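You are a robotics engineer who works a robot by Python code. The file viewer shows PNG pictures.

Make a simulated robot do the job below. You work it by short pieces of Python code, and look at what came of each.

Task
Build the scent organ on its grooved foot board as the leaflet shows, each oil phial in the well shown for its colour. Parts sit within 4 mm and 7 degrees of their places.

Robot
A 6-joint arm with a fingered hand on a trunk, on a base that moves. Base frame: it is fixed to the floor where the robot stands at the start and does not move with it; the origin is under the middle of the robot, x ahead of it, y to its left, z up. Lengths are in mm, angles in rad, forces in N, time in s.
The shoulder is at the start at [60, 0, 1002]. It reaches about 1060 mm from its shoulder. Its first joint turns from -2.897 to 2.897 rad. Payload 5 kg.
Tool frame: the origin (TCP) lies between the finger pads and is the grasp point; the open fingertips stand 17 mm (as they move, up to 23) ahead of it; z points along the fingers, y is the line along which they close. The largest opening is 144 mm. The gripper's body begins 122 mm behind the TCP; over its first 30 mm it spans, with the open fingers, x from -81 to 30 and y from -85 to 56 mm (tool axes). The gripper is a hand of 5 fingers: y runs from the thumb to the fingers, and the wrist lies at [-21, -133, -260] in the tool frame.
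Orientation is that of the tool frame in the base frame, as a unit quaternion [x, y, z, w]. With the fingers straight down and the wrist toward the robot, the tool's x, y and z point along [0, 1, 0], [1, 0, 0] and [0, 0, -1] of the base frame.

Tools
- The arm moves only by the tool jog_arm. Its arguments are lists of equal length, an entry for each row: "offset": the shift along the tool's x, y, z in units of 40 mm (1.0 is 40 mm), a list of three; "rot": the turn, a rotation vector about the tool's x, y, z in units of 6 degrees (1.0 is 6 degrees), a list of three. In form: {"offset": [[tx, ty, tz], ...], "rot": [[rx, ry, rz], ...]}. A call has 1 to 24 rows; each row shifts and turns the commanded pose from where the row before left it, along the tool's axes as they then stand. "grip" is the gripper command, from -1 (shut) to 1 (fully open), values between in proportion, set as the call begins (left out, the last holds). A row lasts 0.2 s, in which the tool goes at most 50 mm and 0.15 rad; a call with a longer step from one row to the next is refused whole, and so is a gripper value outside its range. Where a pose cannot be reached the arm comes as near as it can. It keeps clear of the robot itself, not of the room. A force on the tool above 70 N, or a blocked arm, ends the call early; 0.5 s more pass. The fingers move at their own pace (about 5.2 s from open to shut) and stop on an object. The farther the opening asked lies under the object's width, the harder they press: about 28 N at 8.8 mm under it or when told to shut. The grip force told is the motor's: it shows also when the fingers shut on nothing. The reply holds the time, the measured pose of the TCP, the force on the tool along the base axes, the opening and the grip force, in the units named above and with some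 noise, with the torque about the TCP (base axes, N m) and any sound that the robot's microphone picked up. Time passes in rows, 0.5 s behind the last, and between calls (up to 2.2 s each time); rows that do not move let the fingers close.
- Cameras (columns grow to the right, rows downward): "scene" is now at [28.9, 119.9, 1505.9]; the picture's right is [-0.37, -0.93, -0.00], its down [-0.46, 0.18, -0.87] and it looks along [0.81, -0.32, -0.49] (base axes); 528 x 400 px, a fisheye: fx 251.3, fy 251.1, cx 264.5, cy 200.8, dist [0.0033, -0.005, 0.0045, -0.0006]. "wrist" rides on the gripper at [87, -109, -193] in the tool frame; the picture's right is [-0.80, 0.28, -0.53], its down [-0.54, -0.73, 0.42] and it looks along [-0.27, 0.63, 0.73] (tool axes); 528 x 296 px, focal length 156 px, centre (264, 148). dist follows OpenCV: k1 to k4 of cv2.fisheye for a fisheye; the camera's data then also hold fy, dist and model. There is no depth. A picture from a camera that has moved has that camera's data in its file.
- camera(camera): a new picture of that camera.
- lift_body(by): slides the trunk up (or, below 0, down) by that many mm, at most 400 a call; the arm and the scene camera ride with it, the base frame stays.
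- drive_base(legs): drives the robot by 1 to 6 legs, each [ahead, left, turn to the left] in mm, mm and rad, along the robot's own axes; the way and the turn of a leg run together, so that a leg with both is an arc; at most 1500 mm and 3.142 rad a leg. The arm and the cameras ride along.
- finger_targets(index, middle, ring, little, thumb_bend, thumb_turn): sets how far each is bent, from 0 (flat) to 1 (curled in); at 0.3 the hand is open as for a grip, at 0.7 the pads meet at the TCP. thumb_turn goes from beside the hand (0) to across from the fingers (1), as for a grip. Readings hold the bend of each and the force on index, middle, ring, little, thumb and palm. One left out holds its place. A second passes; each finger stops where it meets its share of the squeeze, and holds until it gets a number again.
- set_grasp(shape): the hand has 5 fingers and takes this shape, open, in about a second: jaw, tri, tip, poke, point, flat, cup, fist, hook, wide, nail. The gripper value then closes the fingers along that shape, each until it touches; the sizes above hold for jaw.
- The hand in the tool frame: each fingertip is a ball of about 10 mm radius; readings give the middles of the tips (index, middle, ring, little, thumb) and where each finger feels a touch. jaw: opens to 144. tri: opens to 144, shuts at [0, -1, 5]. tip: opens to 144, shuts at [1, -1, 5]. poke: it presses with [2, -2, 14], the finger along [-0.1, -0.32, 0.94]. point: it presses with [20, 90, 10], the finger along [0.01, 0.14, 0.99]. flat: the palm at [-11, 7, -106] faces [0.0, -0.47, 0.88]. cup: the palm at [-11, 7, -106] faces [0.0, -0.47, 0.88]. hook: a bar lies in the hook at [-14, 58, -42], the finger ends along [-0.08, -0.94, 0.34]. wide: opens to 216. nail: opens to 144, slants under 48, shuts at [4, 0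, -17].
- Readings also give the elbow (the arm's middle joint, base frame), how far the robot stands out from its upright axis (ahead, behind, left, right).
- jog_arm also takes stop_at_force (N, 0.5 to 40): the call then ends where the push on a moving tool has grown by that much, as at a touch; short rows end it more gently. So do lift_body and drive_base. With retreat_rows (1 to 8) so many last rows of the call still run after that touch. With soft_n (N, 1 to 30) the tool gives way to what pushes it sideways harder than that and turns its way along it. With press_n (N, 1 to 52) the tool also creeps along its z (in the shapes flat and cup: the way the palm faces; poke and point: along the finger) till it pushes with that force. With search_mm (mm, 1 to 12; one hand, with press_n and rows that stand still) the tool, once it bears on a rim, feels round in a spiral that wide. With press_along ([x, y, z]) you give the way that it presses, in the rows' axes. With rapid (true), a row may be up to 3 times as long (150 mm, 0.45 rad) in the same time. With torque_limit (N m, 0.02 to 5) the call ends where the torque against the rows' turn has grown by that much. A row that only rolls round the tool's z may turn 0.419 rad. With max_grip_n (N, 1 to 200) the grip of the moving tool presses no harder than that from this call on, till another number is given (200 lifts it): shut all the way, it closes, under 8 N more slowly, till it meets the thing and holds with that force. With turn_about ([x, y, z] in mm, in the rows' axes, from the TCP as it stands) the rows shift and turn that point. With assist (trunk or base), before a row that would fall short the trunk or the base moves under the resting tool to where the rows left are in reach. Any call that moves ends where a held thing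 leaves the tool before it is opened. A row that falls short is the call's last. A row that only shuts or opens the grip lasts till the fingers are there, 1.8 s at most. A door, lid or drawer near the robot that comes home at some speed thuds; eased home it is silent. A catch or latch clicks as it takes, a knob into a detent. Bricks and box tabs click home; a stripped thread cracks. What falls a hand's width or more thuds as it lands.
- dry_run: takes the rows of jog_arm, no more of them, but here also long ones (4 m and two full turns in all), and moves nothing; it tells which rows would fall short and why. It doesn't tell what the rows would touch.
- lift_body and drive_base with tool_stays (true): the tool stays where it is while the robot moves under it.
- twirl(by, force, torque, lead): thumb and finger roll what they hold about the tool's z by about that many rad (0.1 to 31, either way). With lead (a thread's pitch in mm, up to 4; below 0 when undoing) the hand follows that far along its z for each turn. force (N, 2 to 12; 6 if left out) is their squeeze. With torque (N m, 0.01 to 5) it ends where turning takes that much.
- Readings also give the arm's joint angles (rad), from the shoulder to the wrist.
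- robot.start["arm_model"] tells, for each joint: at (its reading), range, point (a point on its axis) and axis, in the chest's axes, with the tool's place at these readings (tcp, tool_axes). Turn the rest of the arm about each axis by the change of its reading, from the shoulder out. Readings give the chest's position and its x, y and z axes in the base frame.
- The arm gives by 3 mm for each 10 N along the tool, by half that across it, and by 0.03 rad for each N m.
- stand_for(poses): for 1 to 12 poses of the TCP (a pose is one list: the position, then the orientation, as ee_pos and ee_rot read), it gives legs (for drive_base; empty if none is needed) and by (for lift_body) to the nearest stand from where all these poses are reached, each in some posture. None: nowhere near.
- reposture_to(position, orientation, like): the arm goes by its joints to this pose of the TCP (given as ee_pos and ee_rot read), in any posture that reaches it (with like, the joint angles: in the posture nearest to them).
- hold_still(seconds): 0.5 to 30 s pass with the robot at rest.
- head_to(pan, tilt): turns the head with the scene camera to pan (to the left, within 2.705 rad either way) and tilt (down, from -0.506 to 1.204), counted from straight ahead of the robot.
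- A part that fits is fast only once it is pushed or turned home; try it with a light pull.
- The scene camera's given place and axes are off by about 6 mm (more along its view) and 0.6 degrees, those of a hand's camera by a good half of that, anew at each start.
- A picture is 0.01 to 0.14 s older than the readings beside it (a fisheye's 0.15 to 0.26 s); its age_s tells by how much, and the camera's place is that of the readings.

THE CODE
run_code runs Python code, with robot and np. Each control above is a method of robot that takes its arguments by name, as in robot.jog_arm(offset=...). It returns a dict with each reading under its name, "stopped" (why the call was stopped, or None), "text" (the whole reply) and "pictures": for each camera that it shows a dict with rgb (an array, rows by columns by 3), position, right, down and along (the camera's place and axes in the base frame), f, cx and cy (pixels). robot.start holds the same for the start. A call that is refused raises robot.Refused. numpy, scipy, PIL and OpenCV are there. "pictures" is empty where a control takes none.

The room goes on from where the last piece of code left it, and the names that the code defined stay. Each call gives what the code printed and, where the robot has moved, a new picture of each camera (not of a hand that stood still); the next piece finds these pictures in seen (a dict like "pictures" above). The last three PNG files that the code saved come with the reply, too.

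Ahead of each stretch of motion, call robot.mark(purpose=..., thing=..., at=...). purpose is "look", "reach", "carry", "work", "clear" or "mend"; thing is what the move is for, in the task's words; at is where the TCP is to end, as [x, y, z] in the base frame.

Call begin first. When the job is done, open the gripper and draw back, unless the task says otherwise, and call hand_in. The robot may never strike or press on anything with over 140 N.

Request:
begin()

```text
The code runs in /workdir/runs/start0.
clock: 0.0
ee_pos: [370.5, -264.4, 1058.3]
ee_rot: [0.707, 0.707, 0.0, 0.001]
force: [-0.4, -0.2, 0.5]
wrist_torque: [0.0, 0.0, 0.01]
width: 143.8
grip_force: 0.1
shape: jaw
bend: [0.3, 0.3, 0.3, 0.3, 0.3, 0.97]
finger forces: [0.1, 0.0, 0.0, 0.1, 0.0, 0.1]
fingertips: [[8.9, 81.1, 4.4], [-16.2, 82.1, 6.5], [-39.2, 83.8, -0.1], [-61.1, 80.0, -25.6], [0.1, -82.4, 2.5]]
joint angles: [1.019, -0.319, 0.0, 2.063, 0.244, 1.306, -1.583]
elbow: [20.7, 61.2, 1350.1]
trunk travel left (down, up): [-411.0, 179.0]
robot x, y, heading: [-0.3, -2.5, -0.0]
stands out: [478.0, 319.0, 319.0, 354.0]
chest position: [0.2, 0.2, 1001.3]
chest axes: [[1.0, 0.0, -0.0001], [0.0, 1.0, 0.0001], [0.0001, -0.0001, 1.0]]
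head pan, tilt: [-0.382, 0.517]
at 0 s; pictures: scene, wrist
```

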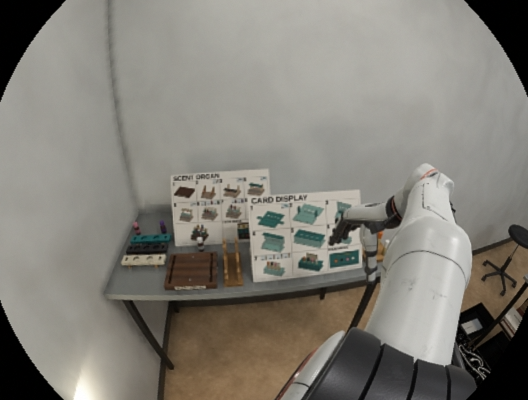

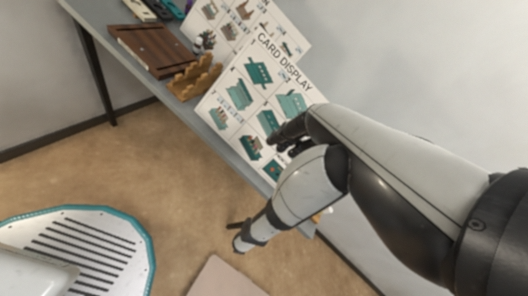

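```python
from PIL import Image
import cv2, os
print(robot.start.keys())
for k,v in robot.start.items():
    if k not in('pictures','text'): print(k,v)
for c,p in robot.start['pictures'].items():
    print(c,{k:v for k,v in p.items() if k!='rgb'})
def crop(p,box,s,name):
    im=Image.fromarray(p['rgb'] if isinstance(p,dict) else p).crop(box)
    im=im.resize((int(im.width*s),int(im.height*s)),Image.BICUBIC); im.save(name)
crop(robot.start['pictures']['scene'],(100,160,300,310),6,'a.png')
```

```text
dict_keys(['stopped', 'text', 'clock', 'ee_pos', 'ee_rot', 'force', 'wrist_torque', 'width', 'grip_force', 'shape', 'bend', 'finger forces', 'fingertips', 'joint angles', 'elbow', 'trunk travel left (down, up)', 'robot x, y, heading', 'stands out', 'chest position', 'chest axes', 'head pan, tilt', 'pictures', 'arm_model'])
stopped None
clock 0.0
ee_pos [370.5, -264.4, 1058.3]
ee_rot [0.707, 0.707, 0.0, 0.001]
force [-0.4, -0.2, 0.5]
wrist_torque [0.0, 0.0, 0.01]
width 143.8
grip_force 0.1
shape jaw
bend [0.3, 0.3, 0.3, 0.3, 0.3, 0.97]
finger forces [0.1, 0.0, 0.0, 0.1, 0.0, 0.1]
fingertips [[8.9, 81.1, 4.4], [-16.2, 82.1, 6.5], [-39.2, 83.8, -0.1], [-61.1, 80.0, -25.6], [0.1, -82.4, 2.5]]
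joint angles [1.019, -0.319, 0.0, 2.063, 0.244, 1.306, -1.583]
elbow [20.7, 61.2, 1350.1]
trunk travel left (down, up) [-411.0, 179.0]
robot x, y, heading [-0.3, -2.5, -0.0]
stands out [478.0, 319.0, 319.0, 354.0]
chest position [0.2, 0.2, 1001.3]
chest axes [[1.0, 0.0, -0.0001], [0.0, 1.0, 0.0001], [0.0001, -0.0001, 1.0]]
head pan, tilt [-0.382, 0.517]
arm_model {'at': [1.0191, -0.31974, 0.0, 2.06228, 0.24522, 1.30481, -1.58249], 'range': [[-2.86234, 2.86234], [-1.46608, 2.05949], [0.0, 0.0], [0.03491, 2.56563], [-2.86234, 2.86234], [-2.86234, 2.86234], [-3.00197, 3.00197]], 'point': [[59.9, 0.1, -171.4], [59.9, 0.1, 0.2], [42.4, 28.5, 101.0], [21.1, 63.2, 348.3], [92.4, -52.7, 364.5], [236.5, -286.8, 316.8], [278.6, -286.8, 260.9]], 'axis': [[0.0001, -0.0001, -1.0], [0.8517, 0.5241, 0.0], [0.0, 0.0, 0.0], [0.8517, 0.5241, 0.0], [0.5164, -0.8391, -0.1709], [0.9925, -0.01, 0.1216], [0.6018, -0.0001, -0.7986]], 'slides': [False, False, False, False, False, False, False], 'tcp': [369.8, -265.5, 56.6], 'tool_axes': [[0.0, 1.0, -0.0001], [1.0, 0.0, 0.0], [0.0, -0.0001, -1.0]]}
scene {'position': array([  28.9,  119.9, 1505.9]), 'right': array([-3.731e-01, -9.278e-01, -1.000e-04]), 'down': array([-0.4582,  0.1843, -0.8696]), 'along': array([ 0.8068, -0.3244, -0.4938]), 'f': 251.3, 'cx': 264.5, 'cy': 200.8, 'fy': 251.1, 'dist': array([ 0.0033, -0.005 ,  0.0045, -0.0006]), 'model': 'fisheye', 'age_s': 0.226}
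wrist {'position': array([ 260.3, -178.5, 1251.1]), 'right': array([ 0.2835, -0.7961,  0.5347]), 'down': array([-0.7257, -0.5426, -0.423 ]), 'along': array([ 0.6269, -0.2681, -0.7316]), 'f': 156.1, 'cx': 264.0, 'cy': 148.0, 'age_s': 0.026}
at 0 s; pictures: a.png
```

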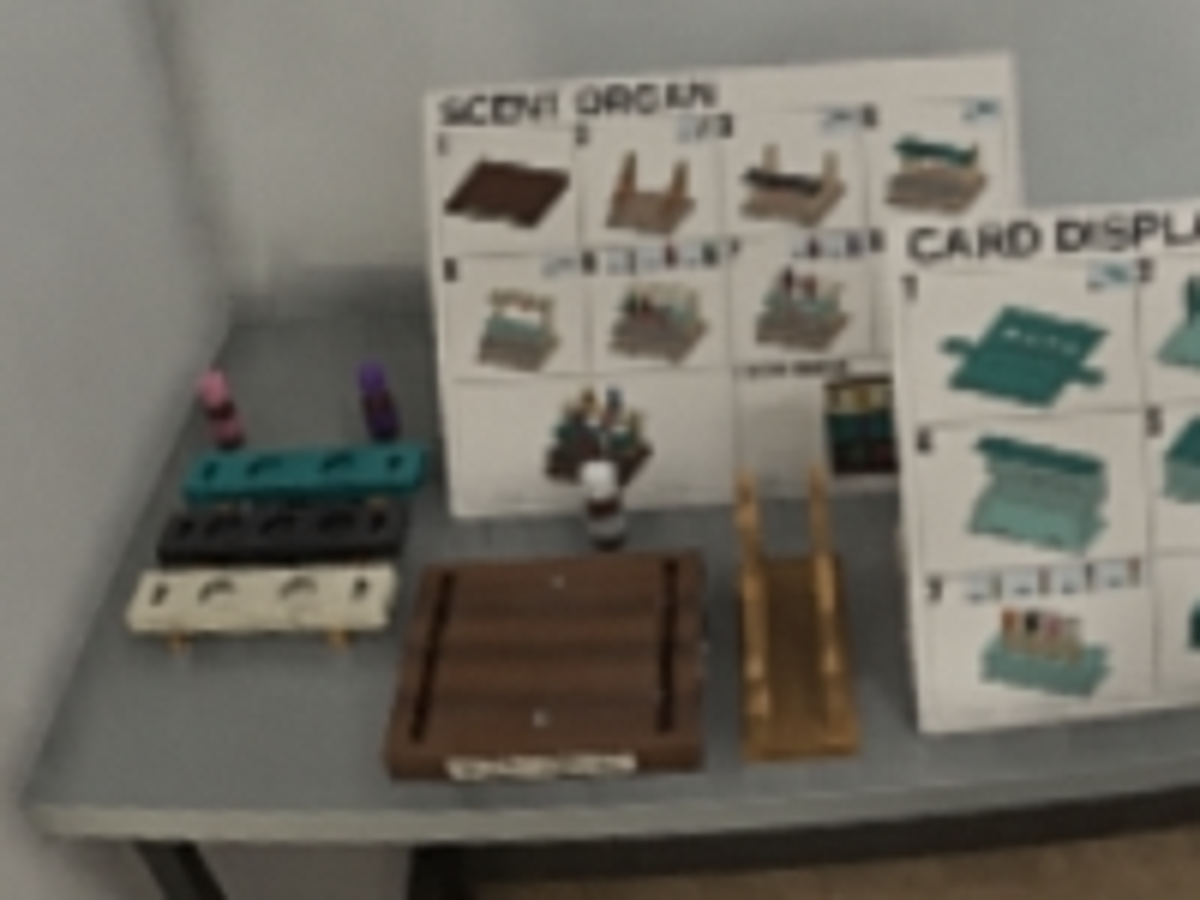

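```python
from scipy.spatial.transform import Rotation as Rot
def ray(p,u,v):
    if p.get('model')=='fisheye':
        x=(u-p['cx'])/p['f']; y=(v-p['cy'])/p['fy']
        td=np.hypot(x,y); t=td; k=p['dist']
        for _ in range(10):
            t=td/(1+k[0]*t**2+k[1]*t**4+k[2]*t**6+k[3]*t**8)
        s=np.sin(t)/max(td,1e-9)
        d=np.array([x*s,y*s,np.cos(t)])
    else:
        d=np.array([(u-p['cx'])/p['f'],(v-p['cy'])/p['f'],1.]); d/=np.linalg.norm(d)
    return d[0]*np.array(p['right'])+d[1]*np.array(p['down'])+d[2]*np.array(p['along'])
def proj(p,X):
    X=np.atleast_2d(np.array(X,float))-p['position']
    x=X@p['right']; y=X@p['down']; z=X@p['along']
    if p.get('model')=='fisheye':
        r=np.hypot(x,y); t=np.arctan2(r,z); k=p['dist']
        td=t*(1+k[0]*t**2+k[1]*t**4+k[2]*t**6+k[3]*t**8)
        return np.stack([p['cx']+p['f']*td*x/np.maximum(r,1e-9),p['cy']+p['fy']*td*y/np.maximum(r,1e-9)],1)
    return np.stack([p['cx']+p['f']*x/z,p['cy']+p['f']*y/z],1)
def onz(p,u,v,z):
    d=ray(p,u,v); return p['position']+d*(z-p['position'][2])/d[2]
def tri(obs):
    A=np.zeros((3,3));b=np.zeros(3)
    for p,u,v in obs:
        d=ray(p,u,v); M=np.eye(3)-np.outer(d,d); A+=M; b+=M@p['position']
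    X=np.linalg.solve(A,b)
    return X,[np.round(proj(p,X)[0]-[u,v],1) for p,u,v in obs]
def snap(cam,n=8):
    ps=[robot.camera(camera=cam)['pictures'][cam] for _ in range(n)]
    p=dict(ps[-1]); a=np.mean([q['rgb'].astype(float) for q in ps],0); p['f32']=a; p['rgb']=np.clip(a+.5,0,255).astype(np.uint8)
    for k in('position','right','down','along'): p[k]=np.mean([q[k] for q in ps],0)
    return p
from PIL import ImageDraw
def crop(p,box,s,name,grid=10,gain=1.0,gamma=1.0):
    a=p['rgb'] if isinstance(p,dict) else p
    if isinstance(p,dict) and 'f32' in p: a=p['f32']
    a=a[box[1]:box[3],box[0]:box[2]].astype(np.float32)
    a=cv2.resize(a,None,fx=s,fy=s,interpolation=cv2.INTER_CUBIC)
    a=255*np.clip(a*gain/255,0,1)**gamma
    im=Image.fromarray(a.astype(np.uint8)); d=ImageDraw.Draw(im)
    if grid:
        for u in range(-(-box[0]//grid)*grid,box[2],grid):
            x=(u-box[0]+.5)*s; d.line([x,0,x,6],fill=(255,255,0)); d.text((x+2,6),str(u),fill=(255,255,0))
        for v in range(-(-box[1]//grid)*grid,box[3],grid):
            y=(v-box[1]+.5)*s; d.line([0,y,6,y],fill=(255,255,0)); d.text((8,y-5),str(v),fill=(255,255,0))
    im.save(name); return im
np.set_printoptions(precision=3,suppress=True)
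r=robot.camera(camera='scene'); print(r.keys(), r['text'])
S0=snap('scene');W0=snap('wrist')
crop(S0,(240,160,440,310),5,'a.png')
crop(W0,(60,0,360,250),4,'b.png')
crop(S0,(100,160,300,310),6,'c.png')
```

```text
dict_keys(['stopped', 'text', 'taken', 'pictures']) taken
at 0 s; pictures: a.png, b.png, c.png
```

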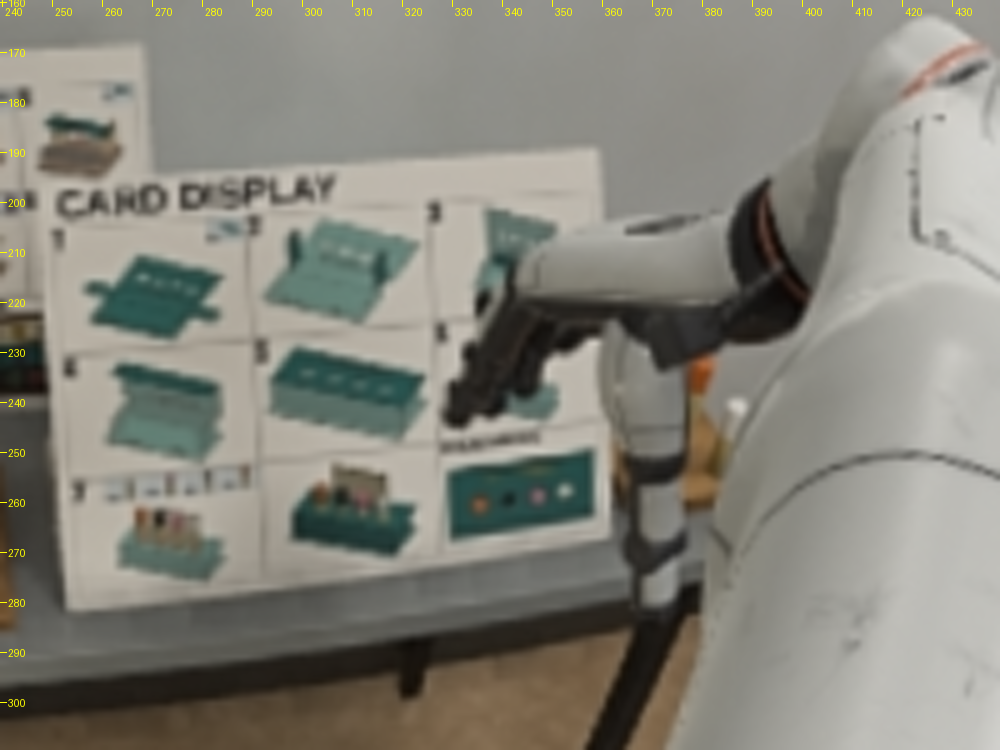

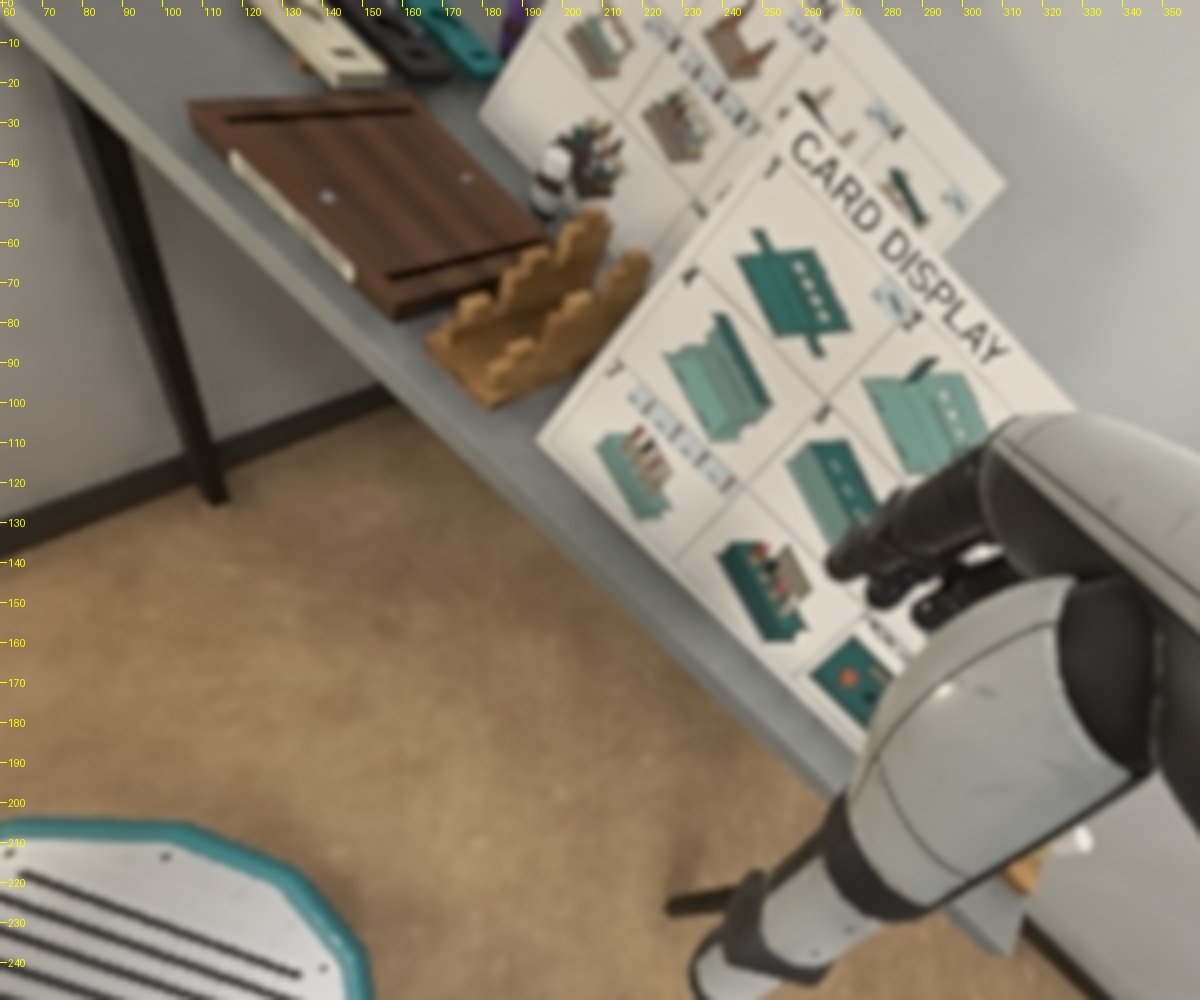

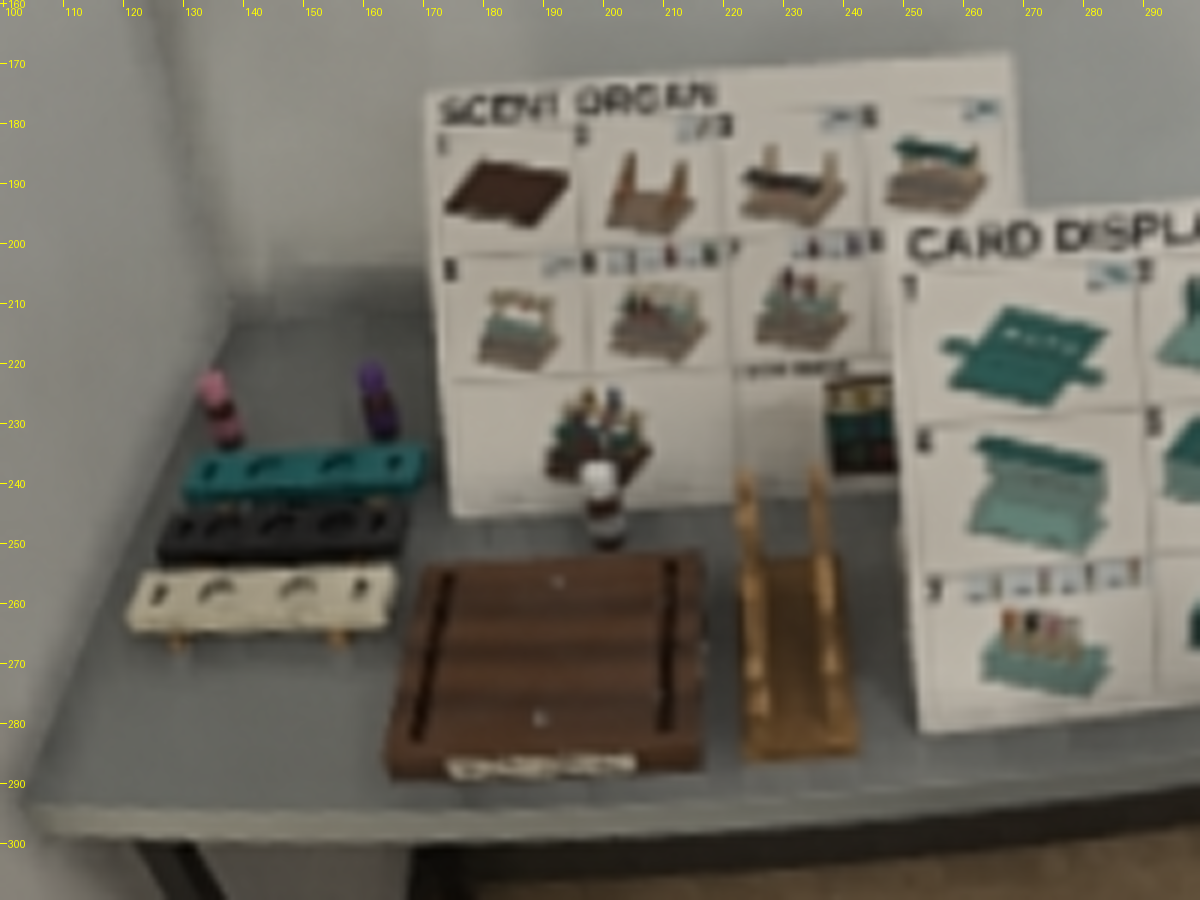

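```python
for n,a,b in [('screw front',(189.6,279.1),(141.3,48.6)),('screw back',(192.4,256.4),(176,43.8)),('card BL',(252.5,281.3),(193.3,109.4)),('card TL',(247.3,195.3),(256.5,27)),('scent BL',(174.8,245.8),(179,28.7)),('scent TR',(268,168.2),(311,45.3)),('board FL top',(164,284.5),(106.5,25)),('board FR bot',(216.5,288),(158.5,80))]:
    print(n,tri([(S0,*a),(W0,*b)]))
for n,a in [('tbl FL',(104,294)),('tbl',(300,283.5)),('tbl BL',(138,212)),('pink',(138,233)),('purple',(163,232)),('white',(200.5,250)),('cream FL',(121,265)),('r',(385,255))]:
    print(n,onz(S0,*a,750))
```

```text
screw front (array([666.311, 146.42 , 848.873]), [array([0.5, 2.2]), array([ 1.4, -2.3])])
screw back (array([786.378, 117.653, 846.821]), [array([0.3, 2.1]), array([ 1.5, -2. ])])
card BL (array([598.349, -66.789, 831.073]), [array([0.9, 2.1]), array([ 1.2, -2.3])])
card TL (array([ 752.181, -104.238, 1084.419]), [array([-0.8,  3.7]), array([ 4.2, -3.3])])
scent BL (array([909.568, 183.458, 820.372]), [array([0.2, 2.2]), array([ 1.5, -1.9])])
scent TR (array([ 975.129, -273.267, 1081.74 ]), [array([-0.8,  1.5]), array([ 2. , -0.7])])
board FL top (array([664.816, 241.185, 848.872]), [array([0.6, 2.6]), array([ 1.7, -2.9])])
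board FR bot (array([620.262,  61.443, 824.563]), [array([0.5, 1.5]), array([ 1. , -1.6])])
tbl FL [784.565 534.969 750.   ]
tbl [ 595.163 -259.384  750.   ]
tbl BL [1424.472  395.599  750.   ]
pink [1192.357  383.989  750.   ]
purple [1154.688  242.24   750.   ]
white [944.957  72.182 750.   ]
cream FL [953.283 463.609 750.   ]
r [ 568.631 -711.824  750.   ]
at 0 s; pictures: none, as the robot has not moved
```

```python
def topview(p,z,xr,yr,s,name,grid=50,org=(0,0),ang=0,gain=1.0,gamma=1.0):
    # frame rotated by ang about org ; up = +x, left = +y
    xs=np.arange(xr[1],xr[0],-1/s); ys=np.arange(yr[1],yr[0],-1/s)
    X,Y=np.meshgrid(xs,ys,indexing='ij'); c,sn=np.cos(ang),np.sin(ang)
    P=np.stack([org[0]+c*X.ravel()-sn*Y.ravel(),org[1]+sn*X.ravel()+c*Y.ravel(),np.full(X.size,z)],1)
    uv=proj(p,P).astype(np.float32)
    bad=((P-p['position'])@p['along'])<=0
    if p.get('model')!='fisheye': uv[bad]=-10
    a=p.get('f32',p['rgb']).astype(np.float32)
    o=cv2.remap(a,uv[:,0].reshape(X.shape),uv[:,1].reshape(X.shape),cv2.INTER_CUBIC)
    o=255*np.clip(o*gain/255,0,1)**gamma
    im=Image.fromarray(o.astype(np.uint8)); d=ImageDraw.Draw(im)
    for x in range(-(-int(xr[0])//grid)*grid,int(xr[1]),grid):
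        yy=(xr[1]-x)*s; d.line([0,yy,8,yy],fill=(255,255,0)); d.text((10,yy-5),str(x),fill=(255,255,0))
        for y in range(-(-int(yr[0])//grid)*grid,int(yr[1]),grid):
            xx=(yr[1]-y)*s; d.point([xx,yy],fill=(255,255,0)); d.point([xx+1,yy],fill=(255,0,0))
    for y in range(-(-int(yr[0])//grid)*grid,int(yr[1]),grid):
        xx=(yr[1]-y)*s; d.line([xx,0,xx,8],fill=(255,255,0)); d.text((xx+2,8),str(y),fill=(255,255,0))
    im.save(name); return im
topview(S0,825,(300,1400),(-900,600),0.8,'a.png',100)
for n,a in [('tbl FL',(104,294)),('tbl',(200,293)),('tbl',(300,285)),('tbl',(360,276)),('tbl BL',(138,212)),('pink',(138,233)),('purple',(163,232)),('white',(200.5,250)),('cream FL',(121,265)),('r',(385,255))]:
    print(n,onz(S0,*a,825))
crop(S0,(0,0,528,400),2,'b.png',50)
print(onz(S0,160,390,0),onz(S0,168,320,0),onz(S0,170,367,0),onz(S0,322,298,0),onz(S0,490,250,0),onz(S0,470,315,0))
print(onz(W0,0,140,0),onz(W0,150,100,0),onz(W0,113,125,0),onz(W0,212,255,0),onz(W0,228,226,0),onz(W0,152,245,250),onz(W0,312,238,825))
```

```text
tbl FL [709.588 493.786 825.   ]
tbl [622.646 122.722 825.   ]
tbl [ 532.547 -218.354  825.   ]
tbl [ 470.809 -447.601  825.   ]
tbl BL [1286.004  368.244  825.   ]
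pink [1076.92   357.786  825.   ]
purple [1042.988  230.102  825.   ]
white [854.066  76.916 825.   ]
cream FL [861.566 429.506 825.   ]
r [ 515.079 -629.301  825.   ]
[630.885 538.69    0.   ] [1153.633  406.15     0.   ] [777.639 447.703  -0.   ] [ 953.581 -717.84     0.   ] [  445.253 -2859.196     0.   ] [  120.231 -1717.135     0.   ]
[403.397 678.776   0.   ] [1071.238  427.034    0.   ] [744.909 435.119   0.   ] [ 296.825 -569.403    0.   ] [ 493.678 -595.771    0.   ] [ 240.355 -203.255  250.   ] [ 415.633 -612.307  825.   ]
at 0 s; pictures: a.png, b.png
```

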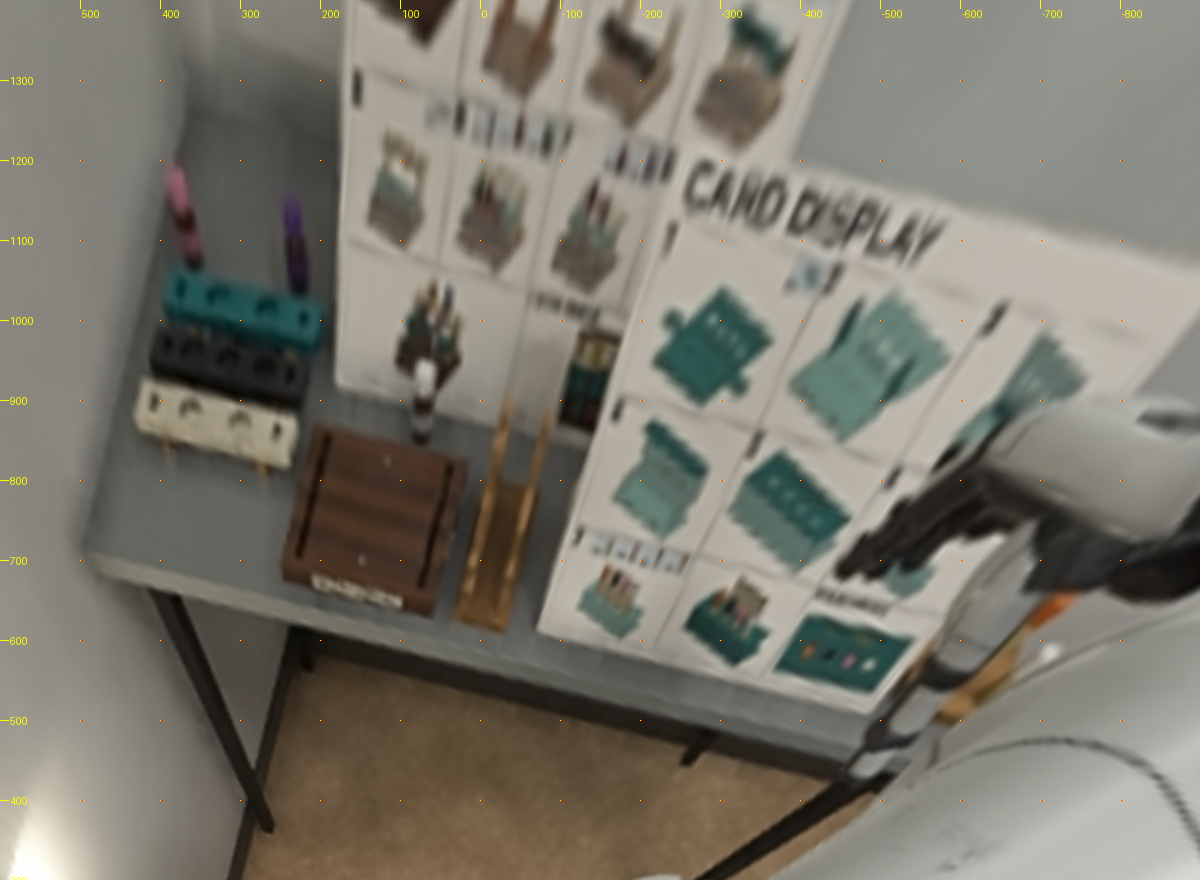

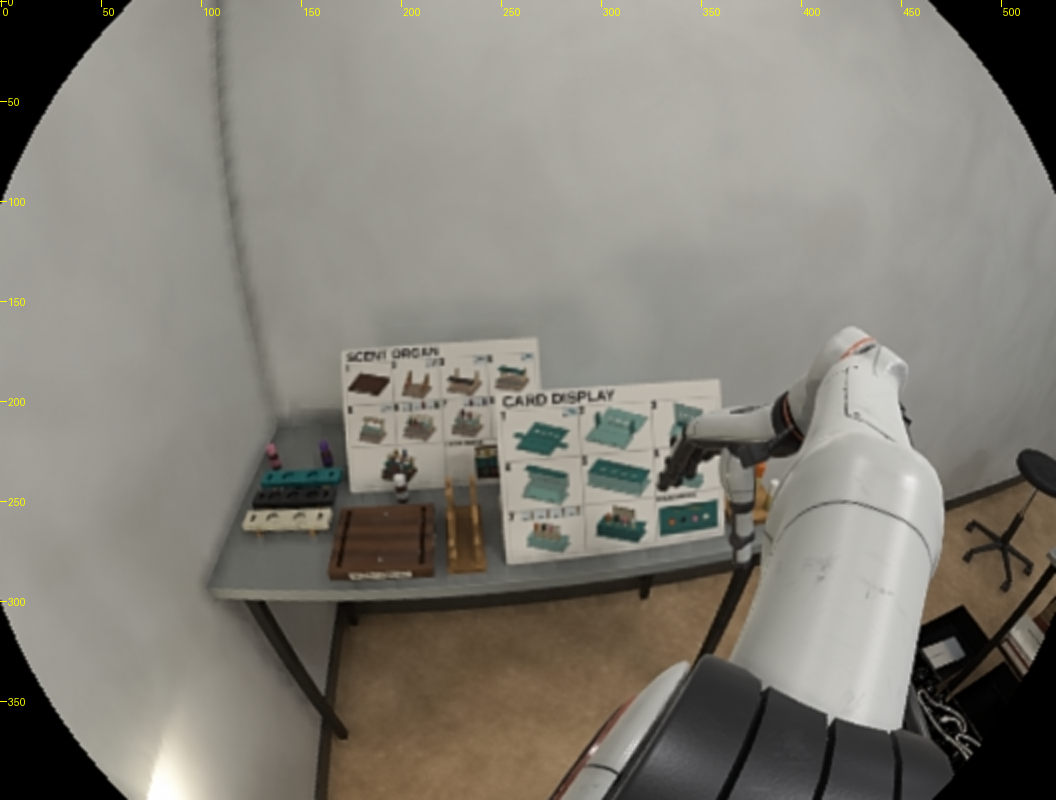

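```python
from scipy.optimize import least_squares
from scipy.spatial.transform import Slerp
AM=robot.start['arm_model']
AT=np.array(AM['at']);PT=np.array(AM['point']);AX=np.array(AM['axis']);RG=np.array(AM['range'])
JI=[0,1,3,4,5,6]
def fk(q):
    R=np.eye(3);t=np.zeros(3);pts=[]
    for i in range(7):
        pts.append(R@PT[i]+t)
        if i==2: continue
        Ri=Rot.from_rotvec(AX[i]/np.linalg.norm(AX[i])*(q[i]-AT[i])).as_matrix()
        t=R@(PT[i]-Ri@PT[i])+t; R=R@Ri
    return R@np.array(AM['tcp'])+t, R@np.array(AM['tool_axes']).T, np.array(pts)
ST=dict(robot.start)
def chest(): return np.array(ST['chest position']),np.array(ST['chest axes']).T
def ik(P,R,q0,ch=None):
    c,C=ch or chest(); Pc=C.T@(np.array(P)-c); Rc=C.T@R
    def full(x):
        q=np.zeros(7); q[JI]=x; return q
    def f(x):
        p,r,_=fk(full(x)); return np.r_[(p-Pc),200*Rot.from_matrix(r@Rc.T).as_rotvec()]
    x0=np.clip(np.array(q0)[JI],RG[JI,0]+1e-4,RG[JI,1]-1e-4)
    s=least_squares(f,x0,bounds=(RG[JI,0],RG[JI,1]),max_nfev=60)
    q=full(s.x); return q,np.linalg.norm(s.fun),fk(q)[2]@C.T+c
TA=-0.25
RT=Rot.from_euler('z',TA).as_matrix()
def B(p): return np.array(p,float)@RT.T
def T(p): return np.array(p,float)@RT
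R0=np.array([[0,1,0],[1,0,0],[0,0,-1.]]).T
def ori(yaw=0,pitch=0,roll=0):
    # degrees; yaw about table z; pitch about tool x (+: fingers point toward tool +y); roll about tool y
    return RT@Rot.from_euler('z',yaw,degrees=True).as_matrix()@R0@Rot.from_euler('x',-pitch,degrees=True).as_matrix()@Rot.from_euler('y',roll,degrees=True).as_matrix()
def cur(): return np.array(ST['ee_pos'],float),Rot.from_quat(ST['ee_rot']).as_matrix()
def upd(r):
    for k,v in r.items():
        if k!='pictures': ST[k]=v
    return r
def show(r=None,full=False):
    r=r or ST
    P=np.array(r['ee_pos']);R=Rot.from_quat(r['ee_rot']).as_matrix()
    M=R0.T@RT.T@R; e=Rot.from_matrix(M).as_euler('ZXY',degrees=True)
    print('t',r['clock'],'stop',r['stopped'],'T',T(P).round(1),'ypr',np.round([-e[0],-e[1],e[2]],1),'F',T(r['force']).round(1),'tq',T(r['wrist_torque']).round(2),'w',r['width'],'g',r['grip_force'],'ff',r['finger forces'])
    if full: print(r['text'])
def rows_for(wps,step=40,rstep=0.12,start=None):
    P,R=start or cur(); off=[];rot=[]
    for w in wps:
        P1=np.array(w[0],float); R1=R if w[1] is None else w[1]; st=w[2] if len(w)>2 else step
        rv=Rot.from_matrix(R.T@R1).as_rotvec()
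        n=max(1,int(np.ceil(max(np.linalg.norm(P1-P)/st,np.linalg.norm(rv)/rstep)-1e-6)))
        d=(P1-P)/n
        for i in range(n):
            off.append((R.T@d/40).tolist()); rot.append((rv/n/np.radians(6)).tolist())
            R=R@Rot.from_rotvec(rv/n).as_matrix()
        P=P1;R=R1
    return off,rot
def allik(P,R,ch,n=25):
    rng=np.random.default_rng(0);out=[]
    for i in range(n):
        q0=rng.uniform(RG[:,0],RG[:,1]); q0[0]*=.4
        q,e,pts=ik(P,R,q0,ch)
        if e<1 and not any(np.abs(q-o[0]).max()<.02 for o in out): out.append((q,pts))
    return out
show()
ch=(B([220,280,1001]),RT)
for nm,p,y in [('cheek',(720,150,950),-90),('cheek',(720,150,950),0),('cheek',(720,150,950),90),('L',(720,385,950),-90),('L',(720,385,950),90),('shelf',(750,530,850),0),('shelf on',(650,307,900),0),('pink',(955,613,890),40)]:
    print(nm,p,y)
    for q,pts in allik(B(p),ori(y),ch,12): print('   ',q.round(2),T(pts[3]).round(),T(pts[5]).round(),T(pts[6]).round())
```

```text
t 0.0 stop None T [ 424.4 -164.5 1058.3] ypr [14.3  0.1 -0.1] F [-0.3 -0.3  0.5] tq [0.   0.   0.01] w 143.8 g 0.1 ff [0.1, 0.0, 0.0, 0.1, 0.0, 0.1]
cheek (720, 150, 950) -90
    [-0.01 -0.02  0.    2.04 -1.11  1.44  1.45] [ 313.  280. 1356.] [ 699.  283. 1210.] [ 699.  241. 1154.]
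    [-0.01 -0.02  0.    2.04  2.86 -1.44 -0.86] [ 313.  280. 1356.] [ 699.  283. 1210.] [ 699.  241. 1154.]
cheek (720, 150, 950) 0
    [ 0.46 -0.23  0.    2.26  0.33  0.68 -0.98] [ 240.  300. 1354.] [ 587.  129. 1210.] [ 629.  129. 1154.]
    [ 0.46 -0.23  0.    2.26 -2.46 -0.68  2.51] [ 240.  300. 1354.] [ 587.  129. 1210.] [ 629.  129. 1154.]
cheek (720, 150, 950) 90
    [ 0.52  0.28  0.    1.68 -0.05  1.87 -2.81] [ 399.  212. 1330.] [ 741.   17. 1210.] [ 741.   59. 1154.]
    [ 0.52  0.28  0.    1.68 -1.99 -1.87  1.53] [ 399.  212. 1330.] [ 741.   17. 1210.] [ 741.   59. 1154.]
L (720, 385, 950) -90
    [-0.52  0.15  0.    1.85 -1.13  1.83  1.65] [ 360.  326. 1345.] [ 699.  518. 1210.] [ 699.  476. 1154.]
L (720, 385, 950) 90
    [ 0.06  0.1   0.    1.91  0.25  1.5  -2.33] [ 354.  276. 1349.] [ 741.  252. 1210.] [ 741.  294. 1154.]
    [ 0.06  0.1   0.    1.91 -2.02 -1.5   1.68] [ 354.  276. 1349.] [ 741.  252. 1210.] [ 741.  294. 1154.]
shelf (750, 530, 850) 0
    [-0.6   0.09  0.    2.19 -1.02  0.52  1.2 ] [ 339.  320. 1350.] [ 617.  509. 1110.] [ 659.  509. 1054.]
    [-0.6   0.09  0.    2.19  2.39 -0.52 -1.68] [ 339.  320. 1350.] [ 617.  509. 1110.] [ 659.  509. 1054.]
shelf on (650, 307, 900) 0
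pink (955, 613, 890) 40
    [-0.37  0.61  0.    1.34  0.17  0.69 -0.73] [ 499.  366. 1268.] [ 867.  511. 1150.] [ 899.  538. 1094.]
    [-0.37  0.61  0.    1.34 -2.61 -0.69  2.76] [ 499.  366. 1268.] [ 867.  511. 1150.] [ 899.  538. 1094.]
at 0 s; pictures: none, as the robot has not moved
```

```python
def leg_to(xT,yT,hd):
    c,C=chest(); h=np.arctan2(C[1,0],C[0,0]); th=hd-h
    d=(C.T@(B([xT,yT,0])-np.r_[c[:2],0]))[:2]
    if abs(th)>1e-4:
        V=np.array([[np.sin(th),-(1-np.cos(th))],[1-np.cos(th),np.sin(th)]])/th
        d=np.linalg.solve(V,d)
    return [float(d[0]),float(d[1]),float(th)]
def mark(purpose,thing,pT): robot.mark(purpose=purpose,thing=thing,at=[float(x) for x in B(pT)])
L=leg_to(160,290,TA);print(L)
mark('look','leaflet and foot board',[530,26,1058])
r=upd(robot.drive_base(legs=[L]));show(r,True)
r=upd(robot.head_to(pan=-0.2,tilt=0.75));show(r)
S1=snap('scene');W1=snap('wrist')
print(T(S1['position']))
crop(S1,(150,110,400,290),5,'a.png')
```

```text
[195.24184007069348, 268.26405039103247, -0.25]
t 2.2 stop None T [ 530.2   20.  1058.2] ypr [-0.1 -0.   0. ] F [-0.6  0.3  0.5] tq [ 0.03 -0.01 -0.01] w 143.6 g 0.1 ff [0.1, 0.0, 0.0, 0.0, 0.1, 0.0]
clock: 2.2
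ee_pos: [518.7, -111.8, 1058.2]
ee_rot: [0.79, 0.613, 0.0, 0.0]
force: [-0.5, 0.4, 0.5]
wrist_torque: [0.03, -0.02, -0.01]
width: 143.6
grip_force: 0.1
shape: jaw
bend: [0.3, 0.3, 0.3, 0.3, 0.3, 0.97]
finger forces: [0.1, 0.0, 0.0, 0.0, 0.1, 0.0]
fingertips: [[8.9, 81.1, 4.4], [-16.2, 82.1, 6.5], [-39.2, 83.8, -0.1], [-61.1, 80.0, -25.6], [0.1, -82.4, 2.5]]
joint angles: [1.019, -0.319, 0.0, 2.063, 0.244, 1.304, -1.583]
elbow: [263.7, 294.2, 1349.4]
trunk travel left (down, up): [-411.0, 179.0]
robot x, y, heading: [228.8, 238.7, -0.258]
stands out: [477.0, 319.0, 319.0, 355.0]
chest position: [226.8, 237.6, 1002.4]
chest axes: [[0.9686, -0.2485, 0.0003], [0.2485, 0.9686, 0.0005], [-0.0004, -0.0004, 1.0]]
head pan, tilt: [-0.382, 0.517]
t 3.4 stop None T [ 531.6   22.  1058.6] ypr [-0.1 -0.   0. ] F [-0.1 -0.4 -0.5] tq [0.01 0.01 0.01] w 143.6 g 0.0 ff [0.1, 0.0, 0.1, 0.1, 0.0, 0.1]
[ 187.046  425.091 1484.3  ]
at 3 s; pictures: scene, wrist, a.png
```

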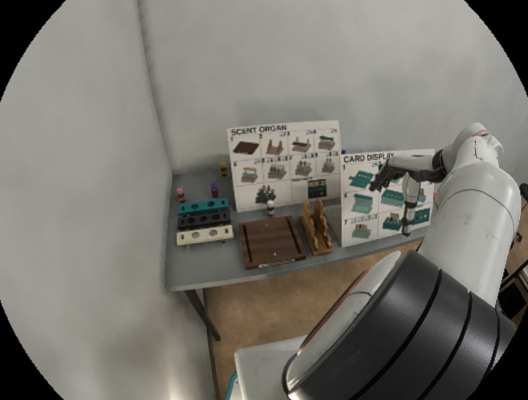

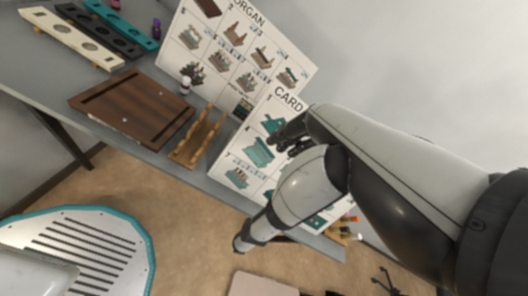

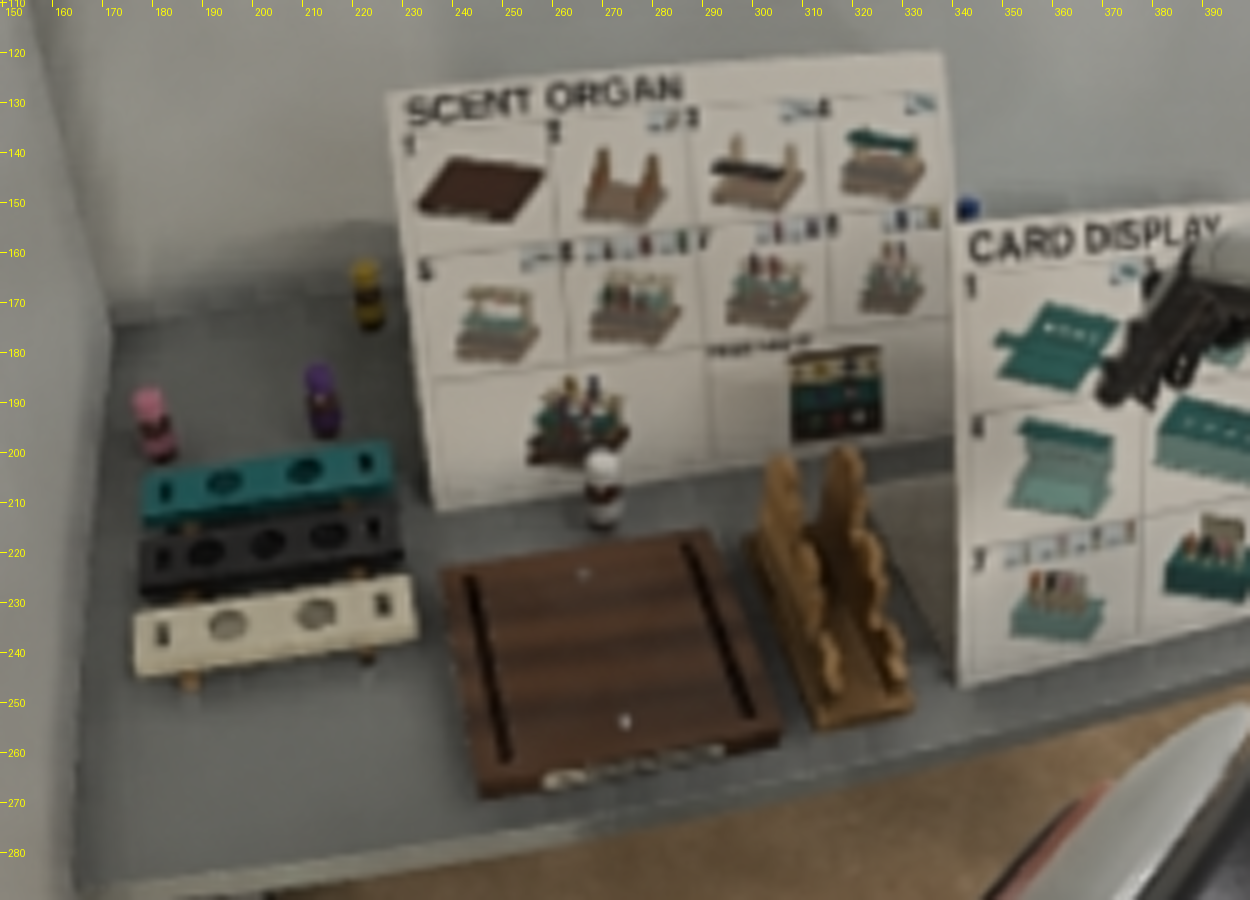

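```python
S1=snap('scene',24);W1=snap('wrist',16)
crop(S1,(225,115,345,215),10,'a.png',gain=1.3,gamma=0.8)
crop(W1,(0,0,330,190),4,'b.png')
crop(W1,(300,190,400,270),8,'c.png')
```

```text
at 3 s; pictures: a.png, b.png, c.png
```

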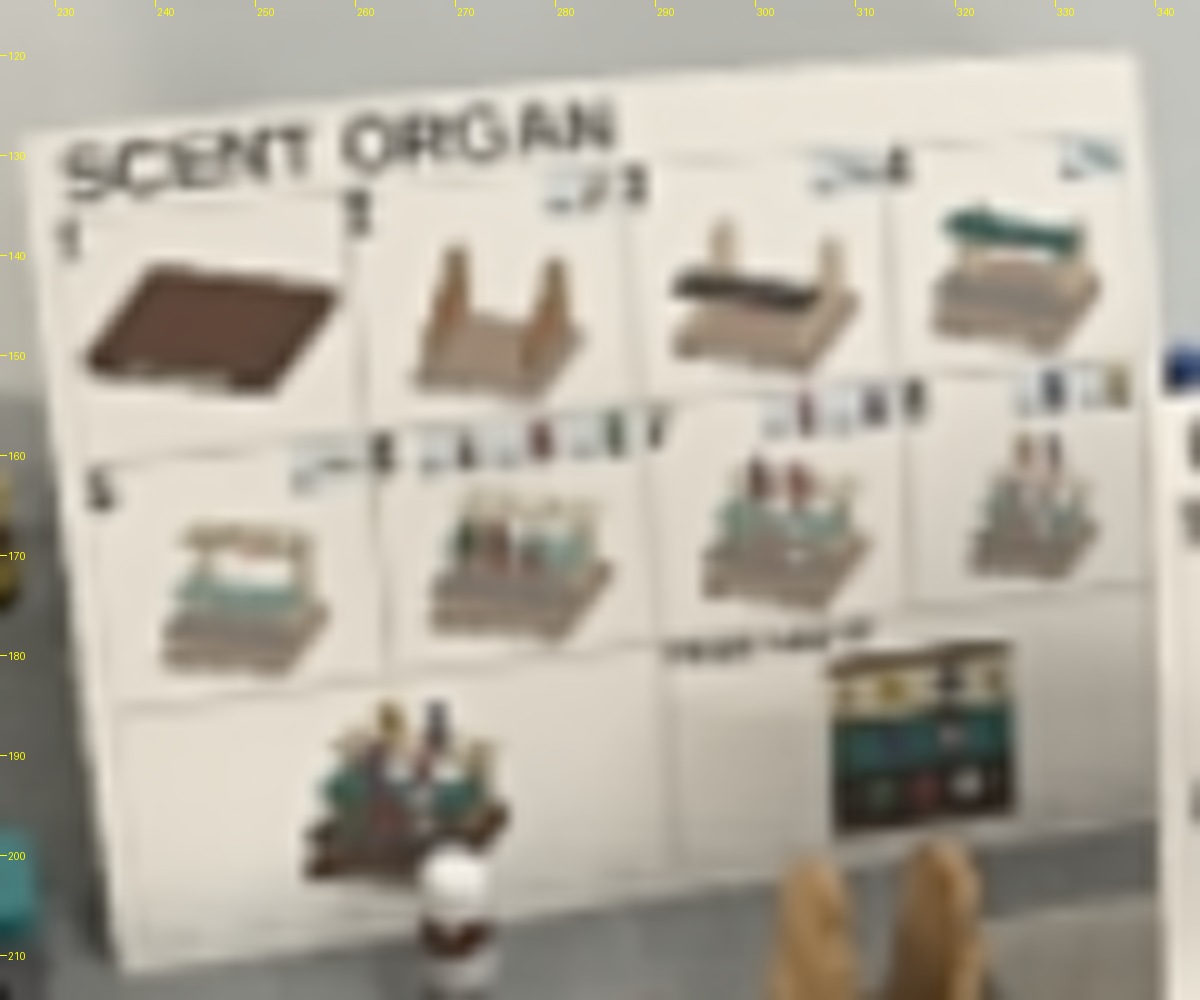

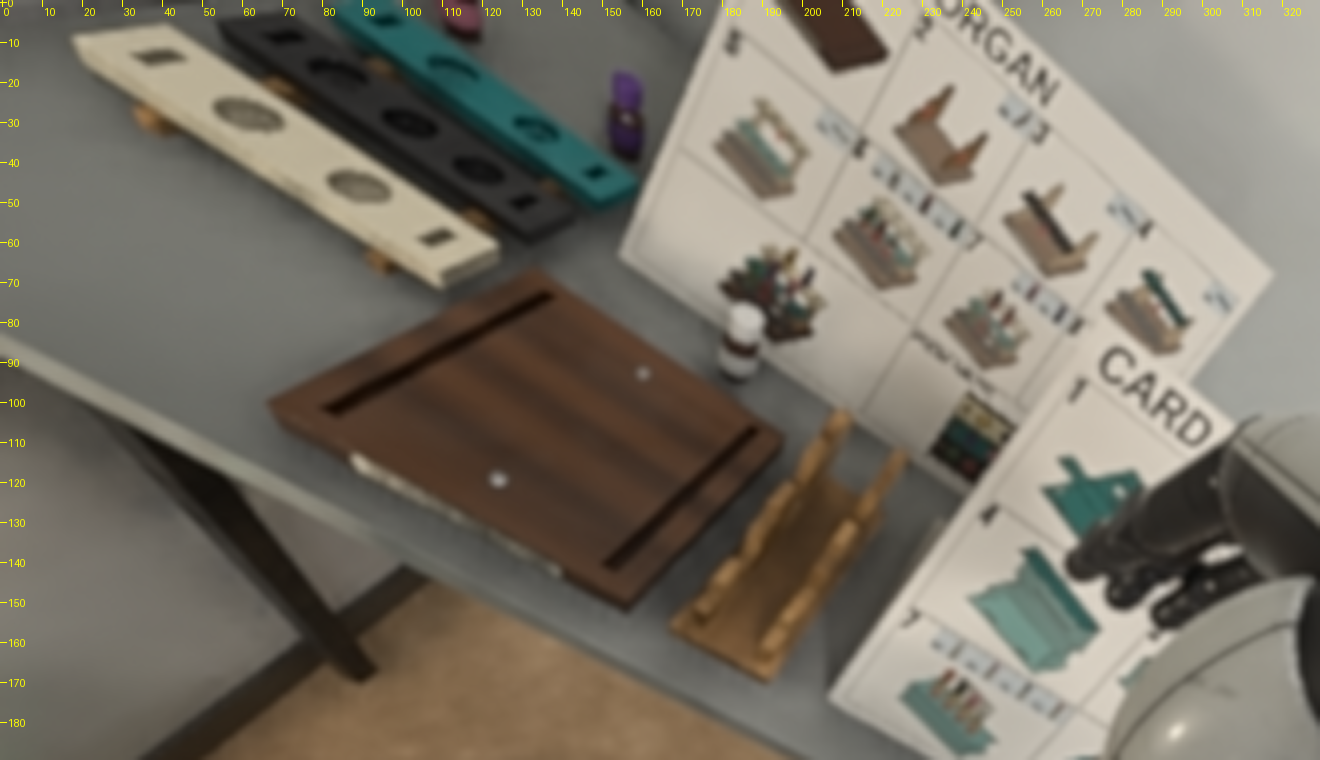

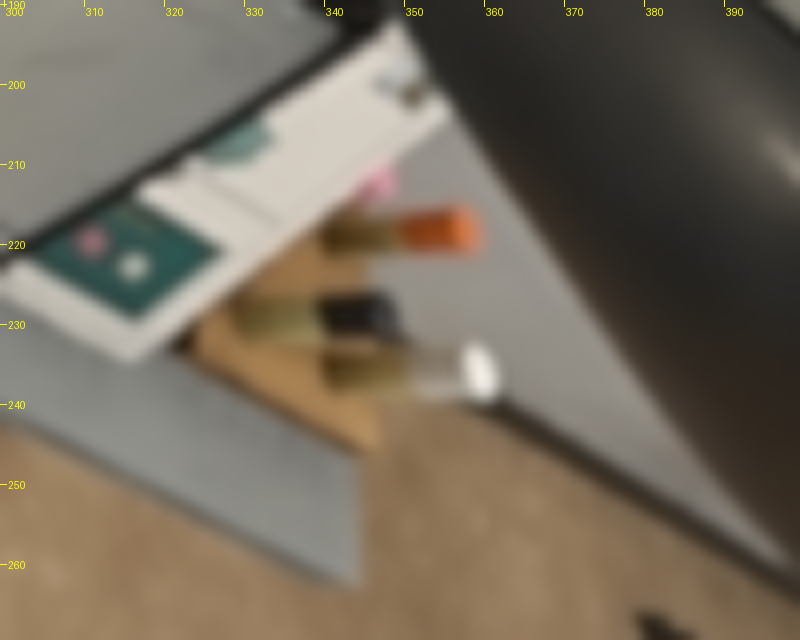

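```python
crop(S1,(230,190,350,280),10,'a.png',grid=5,gain=1.6,gamma=0.8)
crop(S1,(165,155,245,255),10,'b.png',grid=5,gain=1.5,gamma=0.7)
crop(W1,(140,65,250,180),10,'c.png',grid=5,gain=1.3,gamma=0.8)
```

```text
at 3 s; pictures: a.png, b.png, c.png
```

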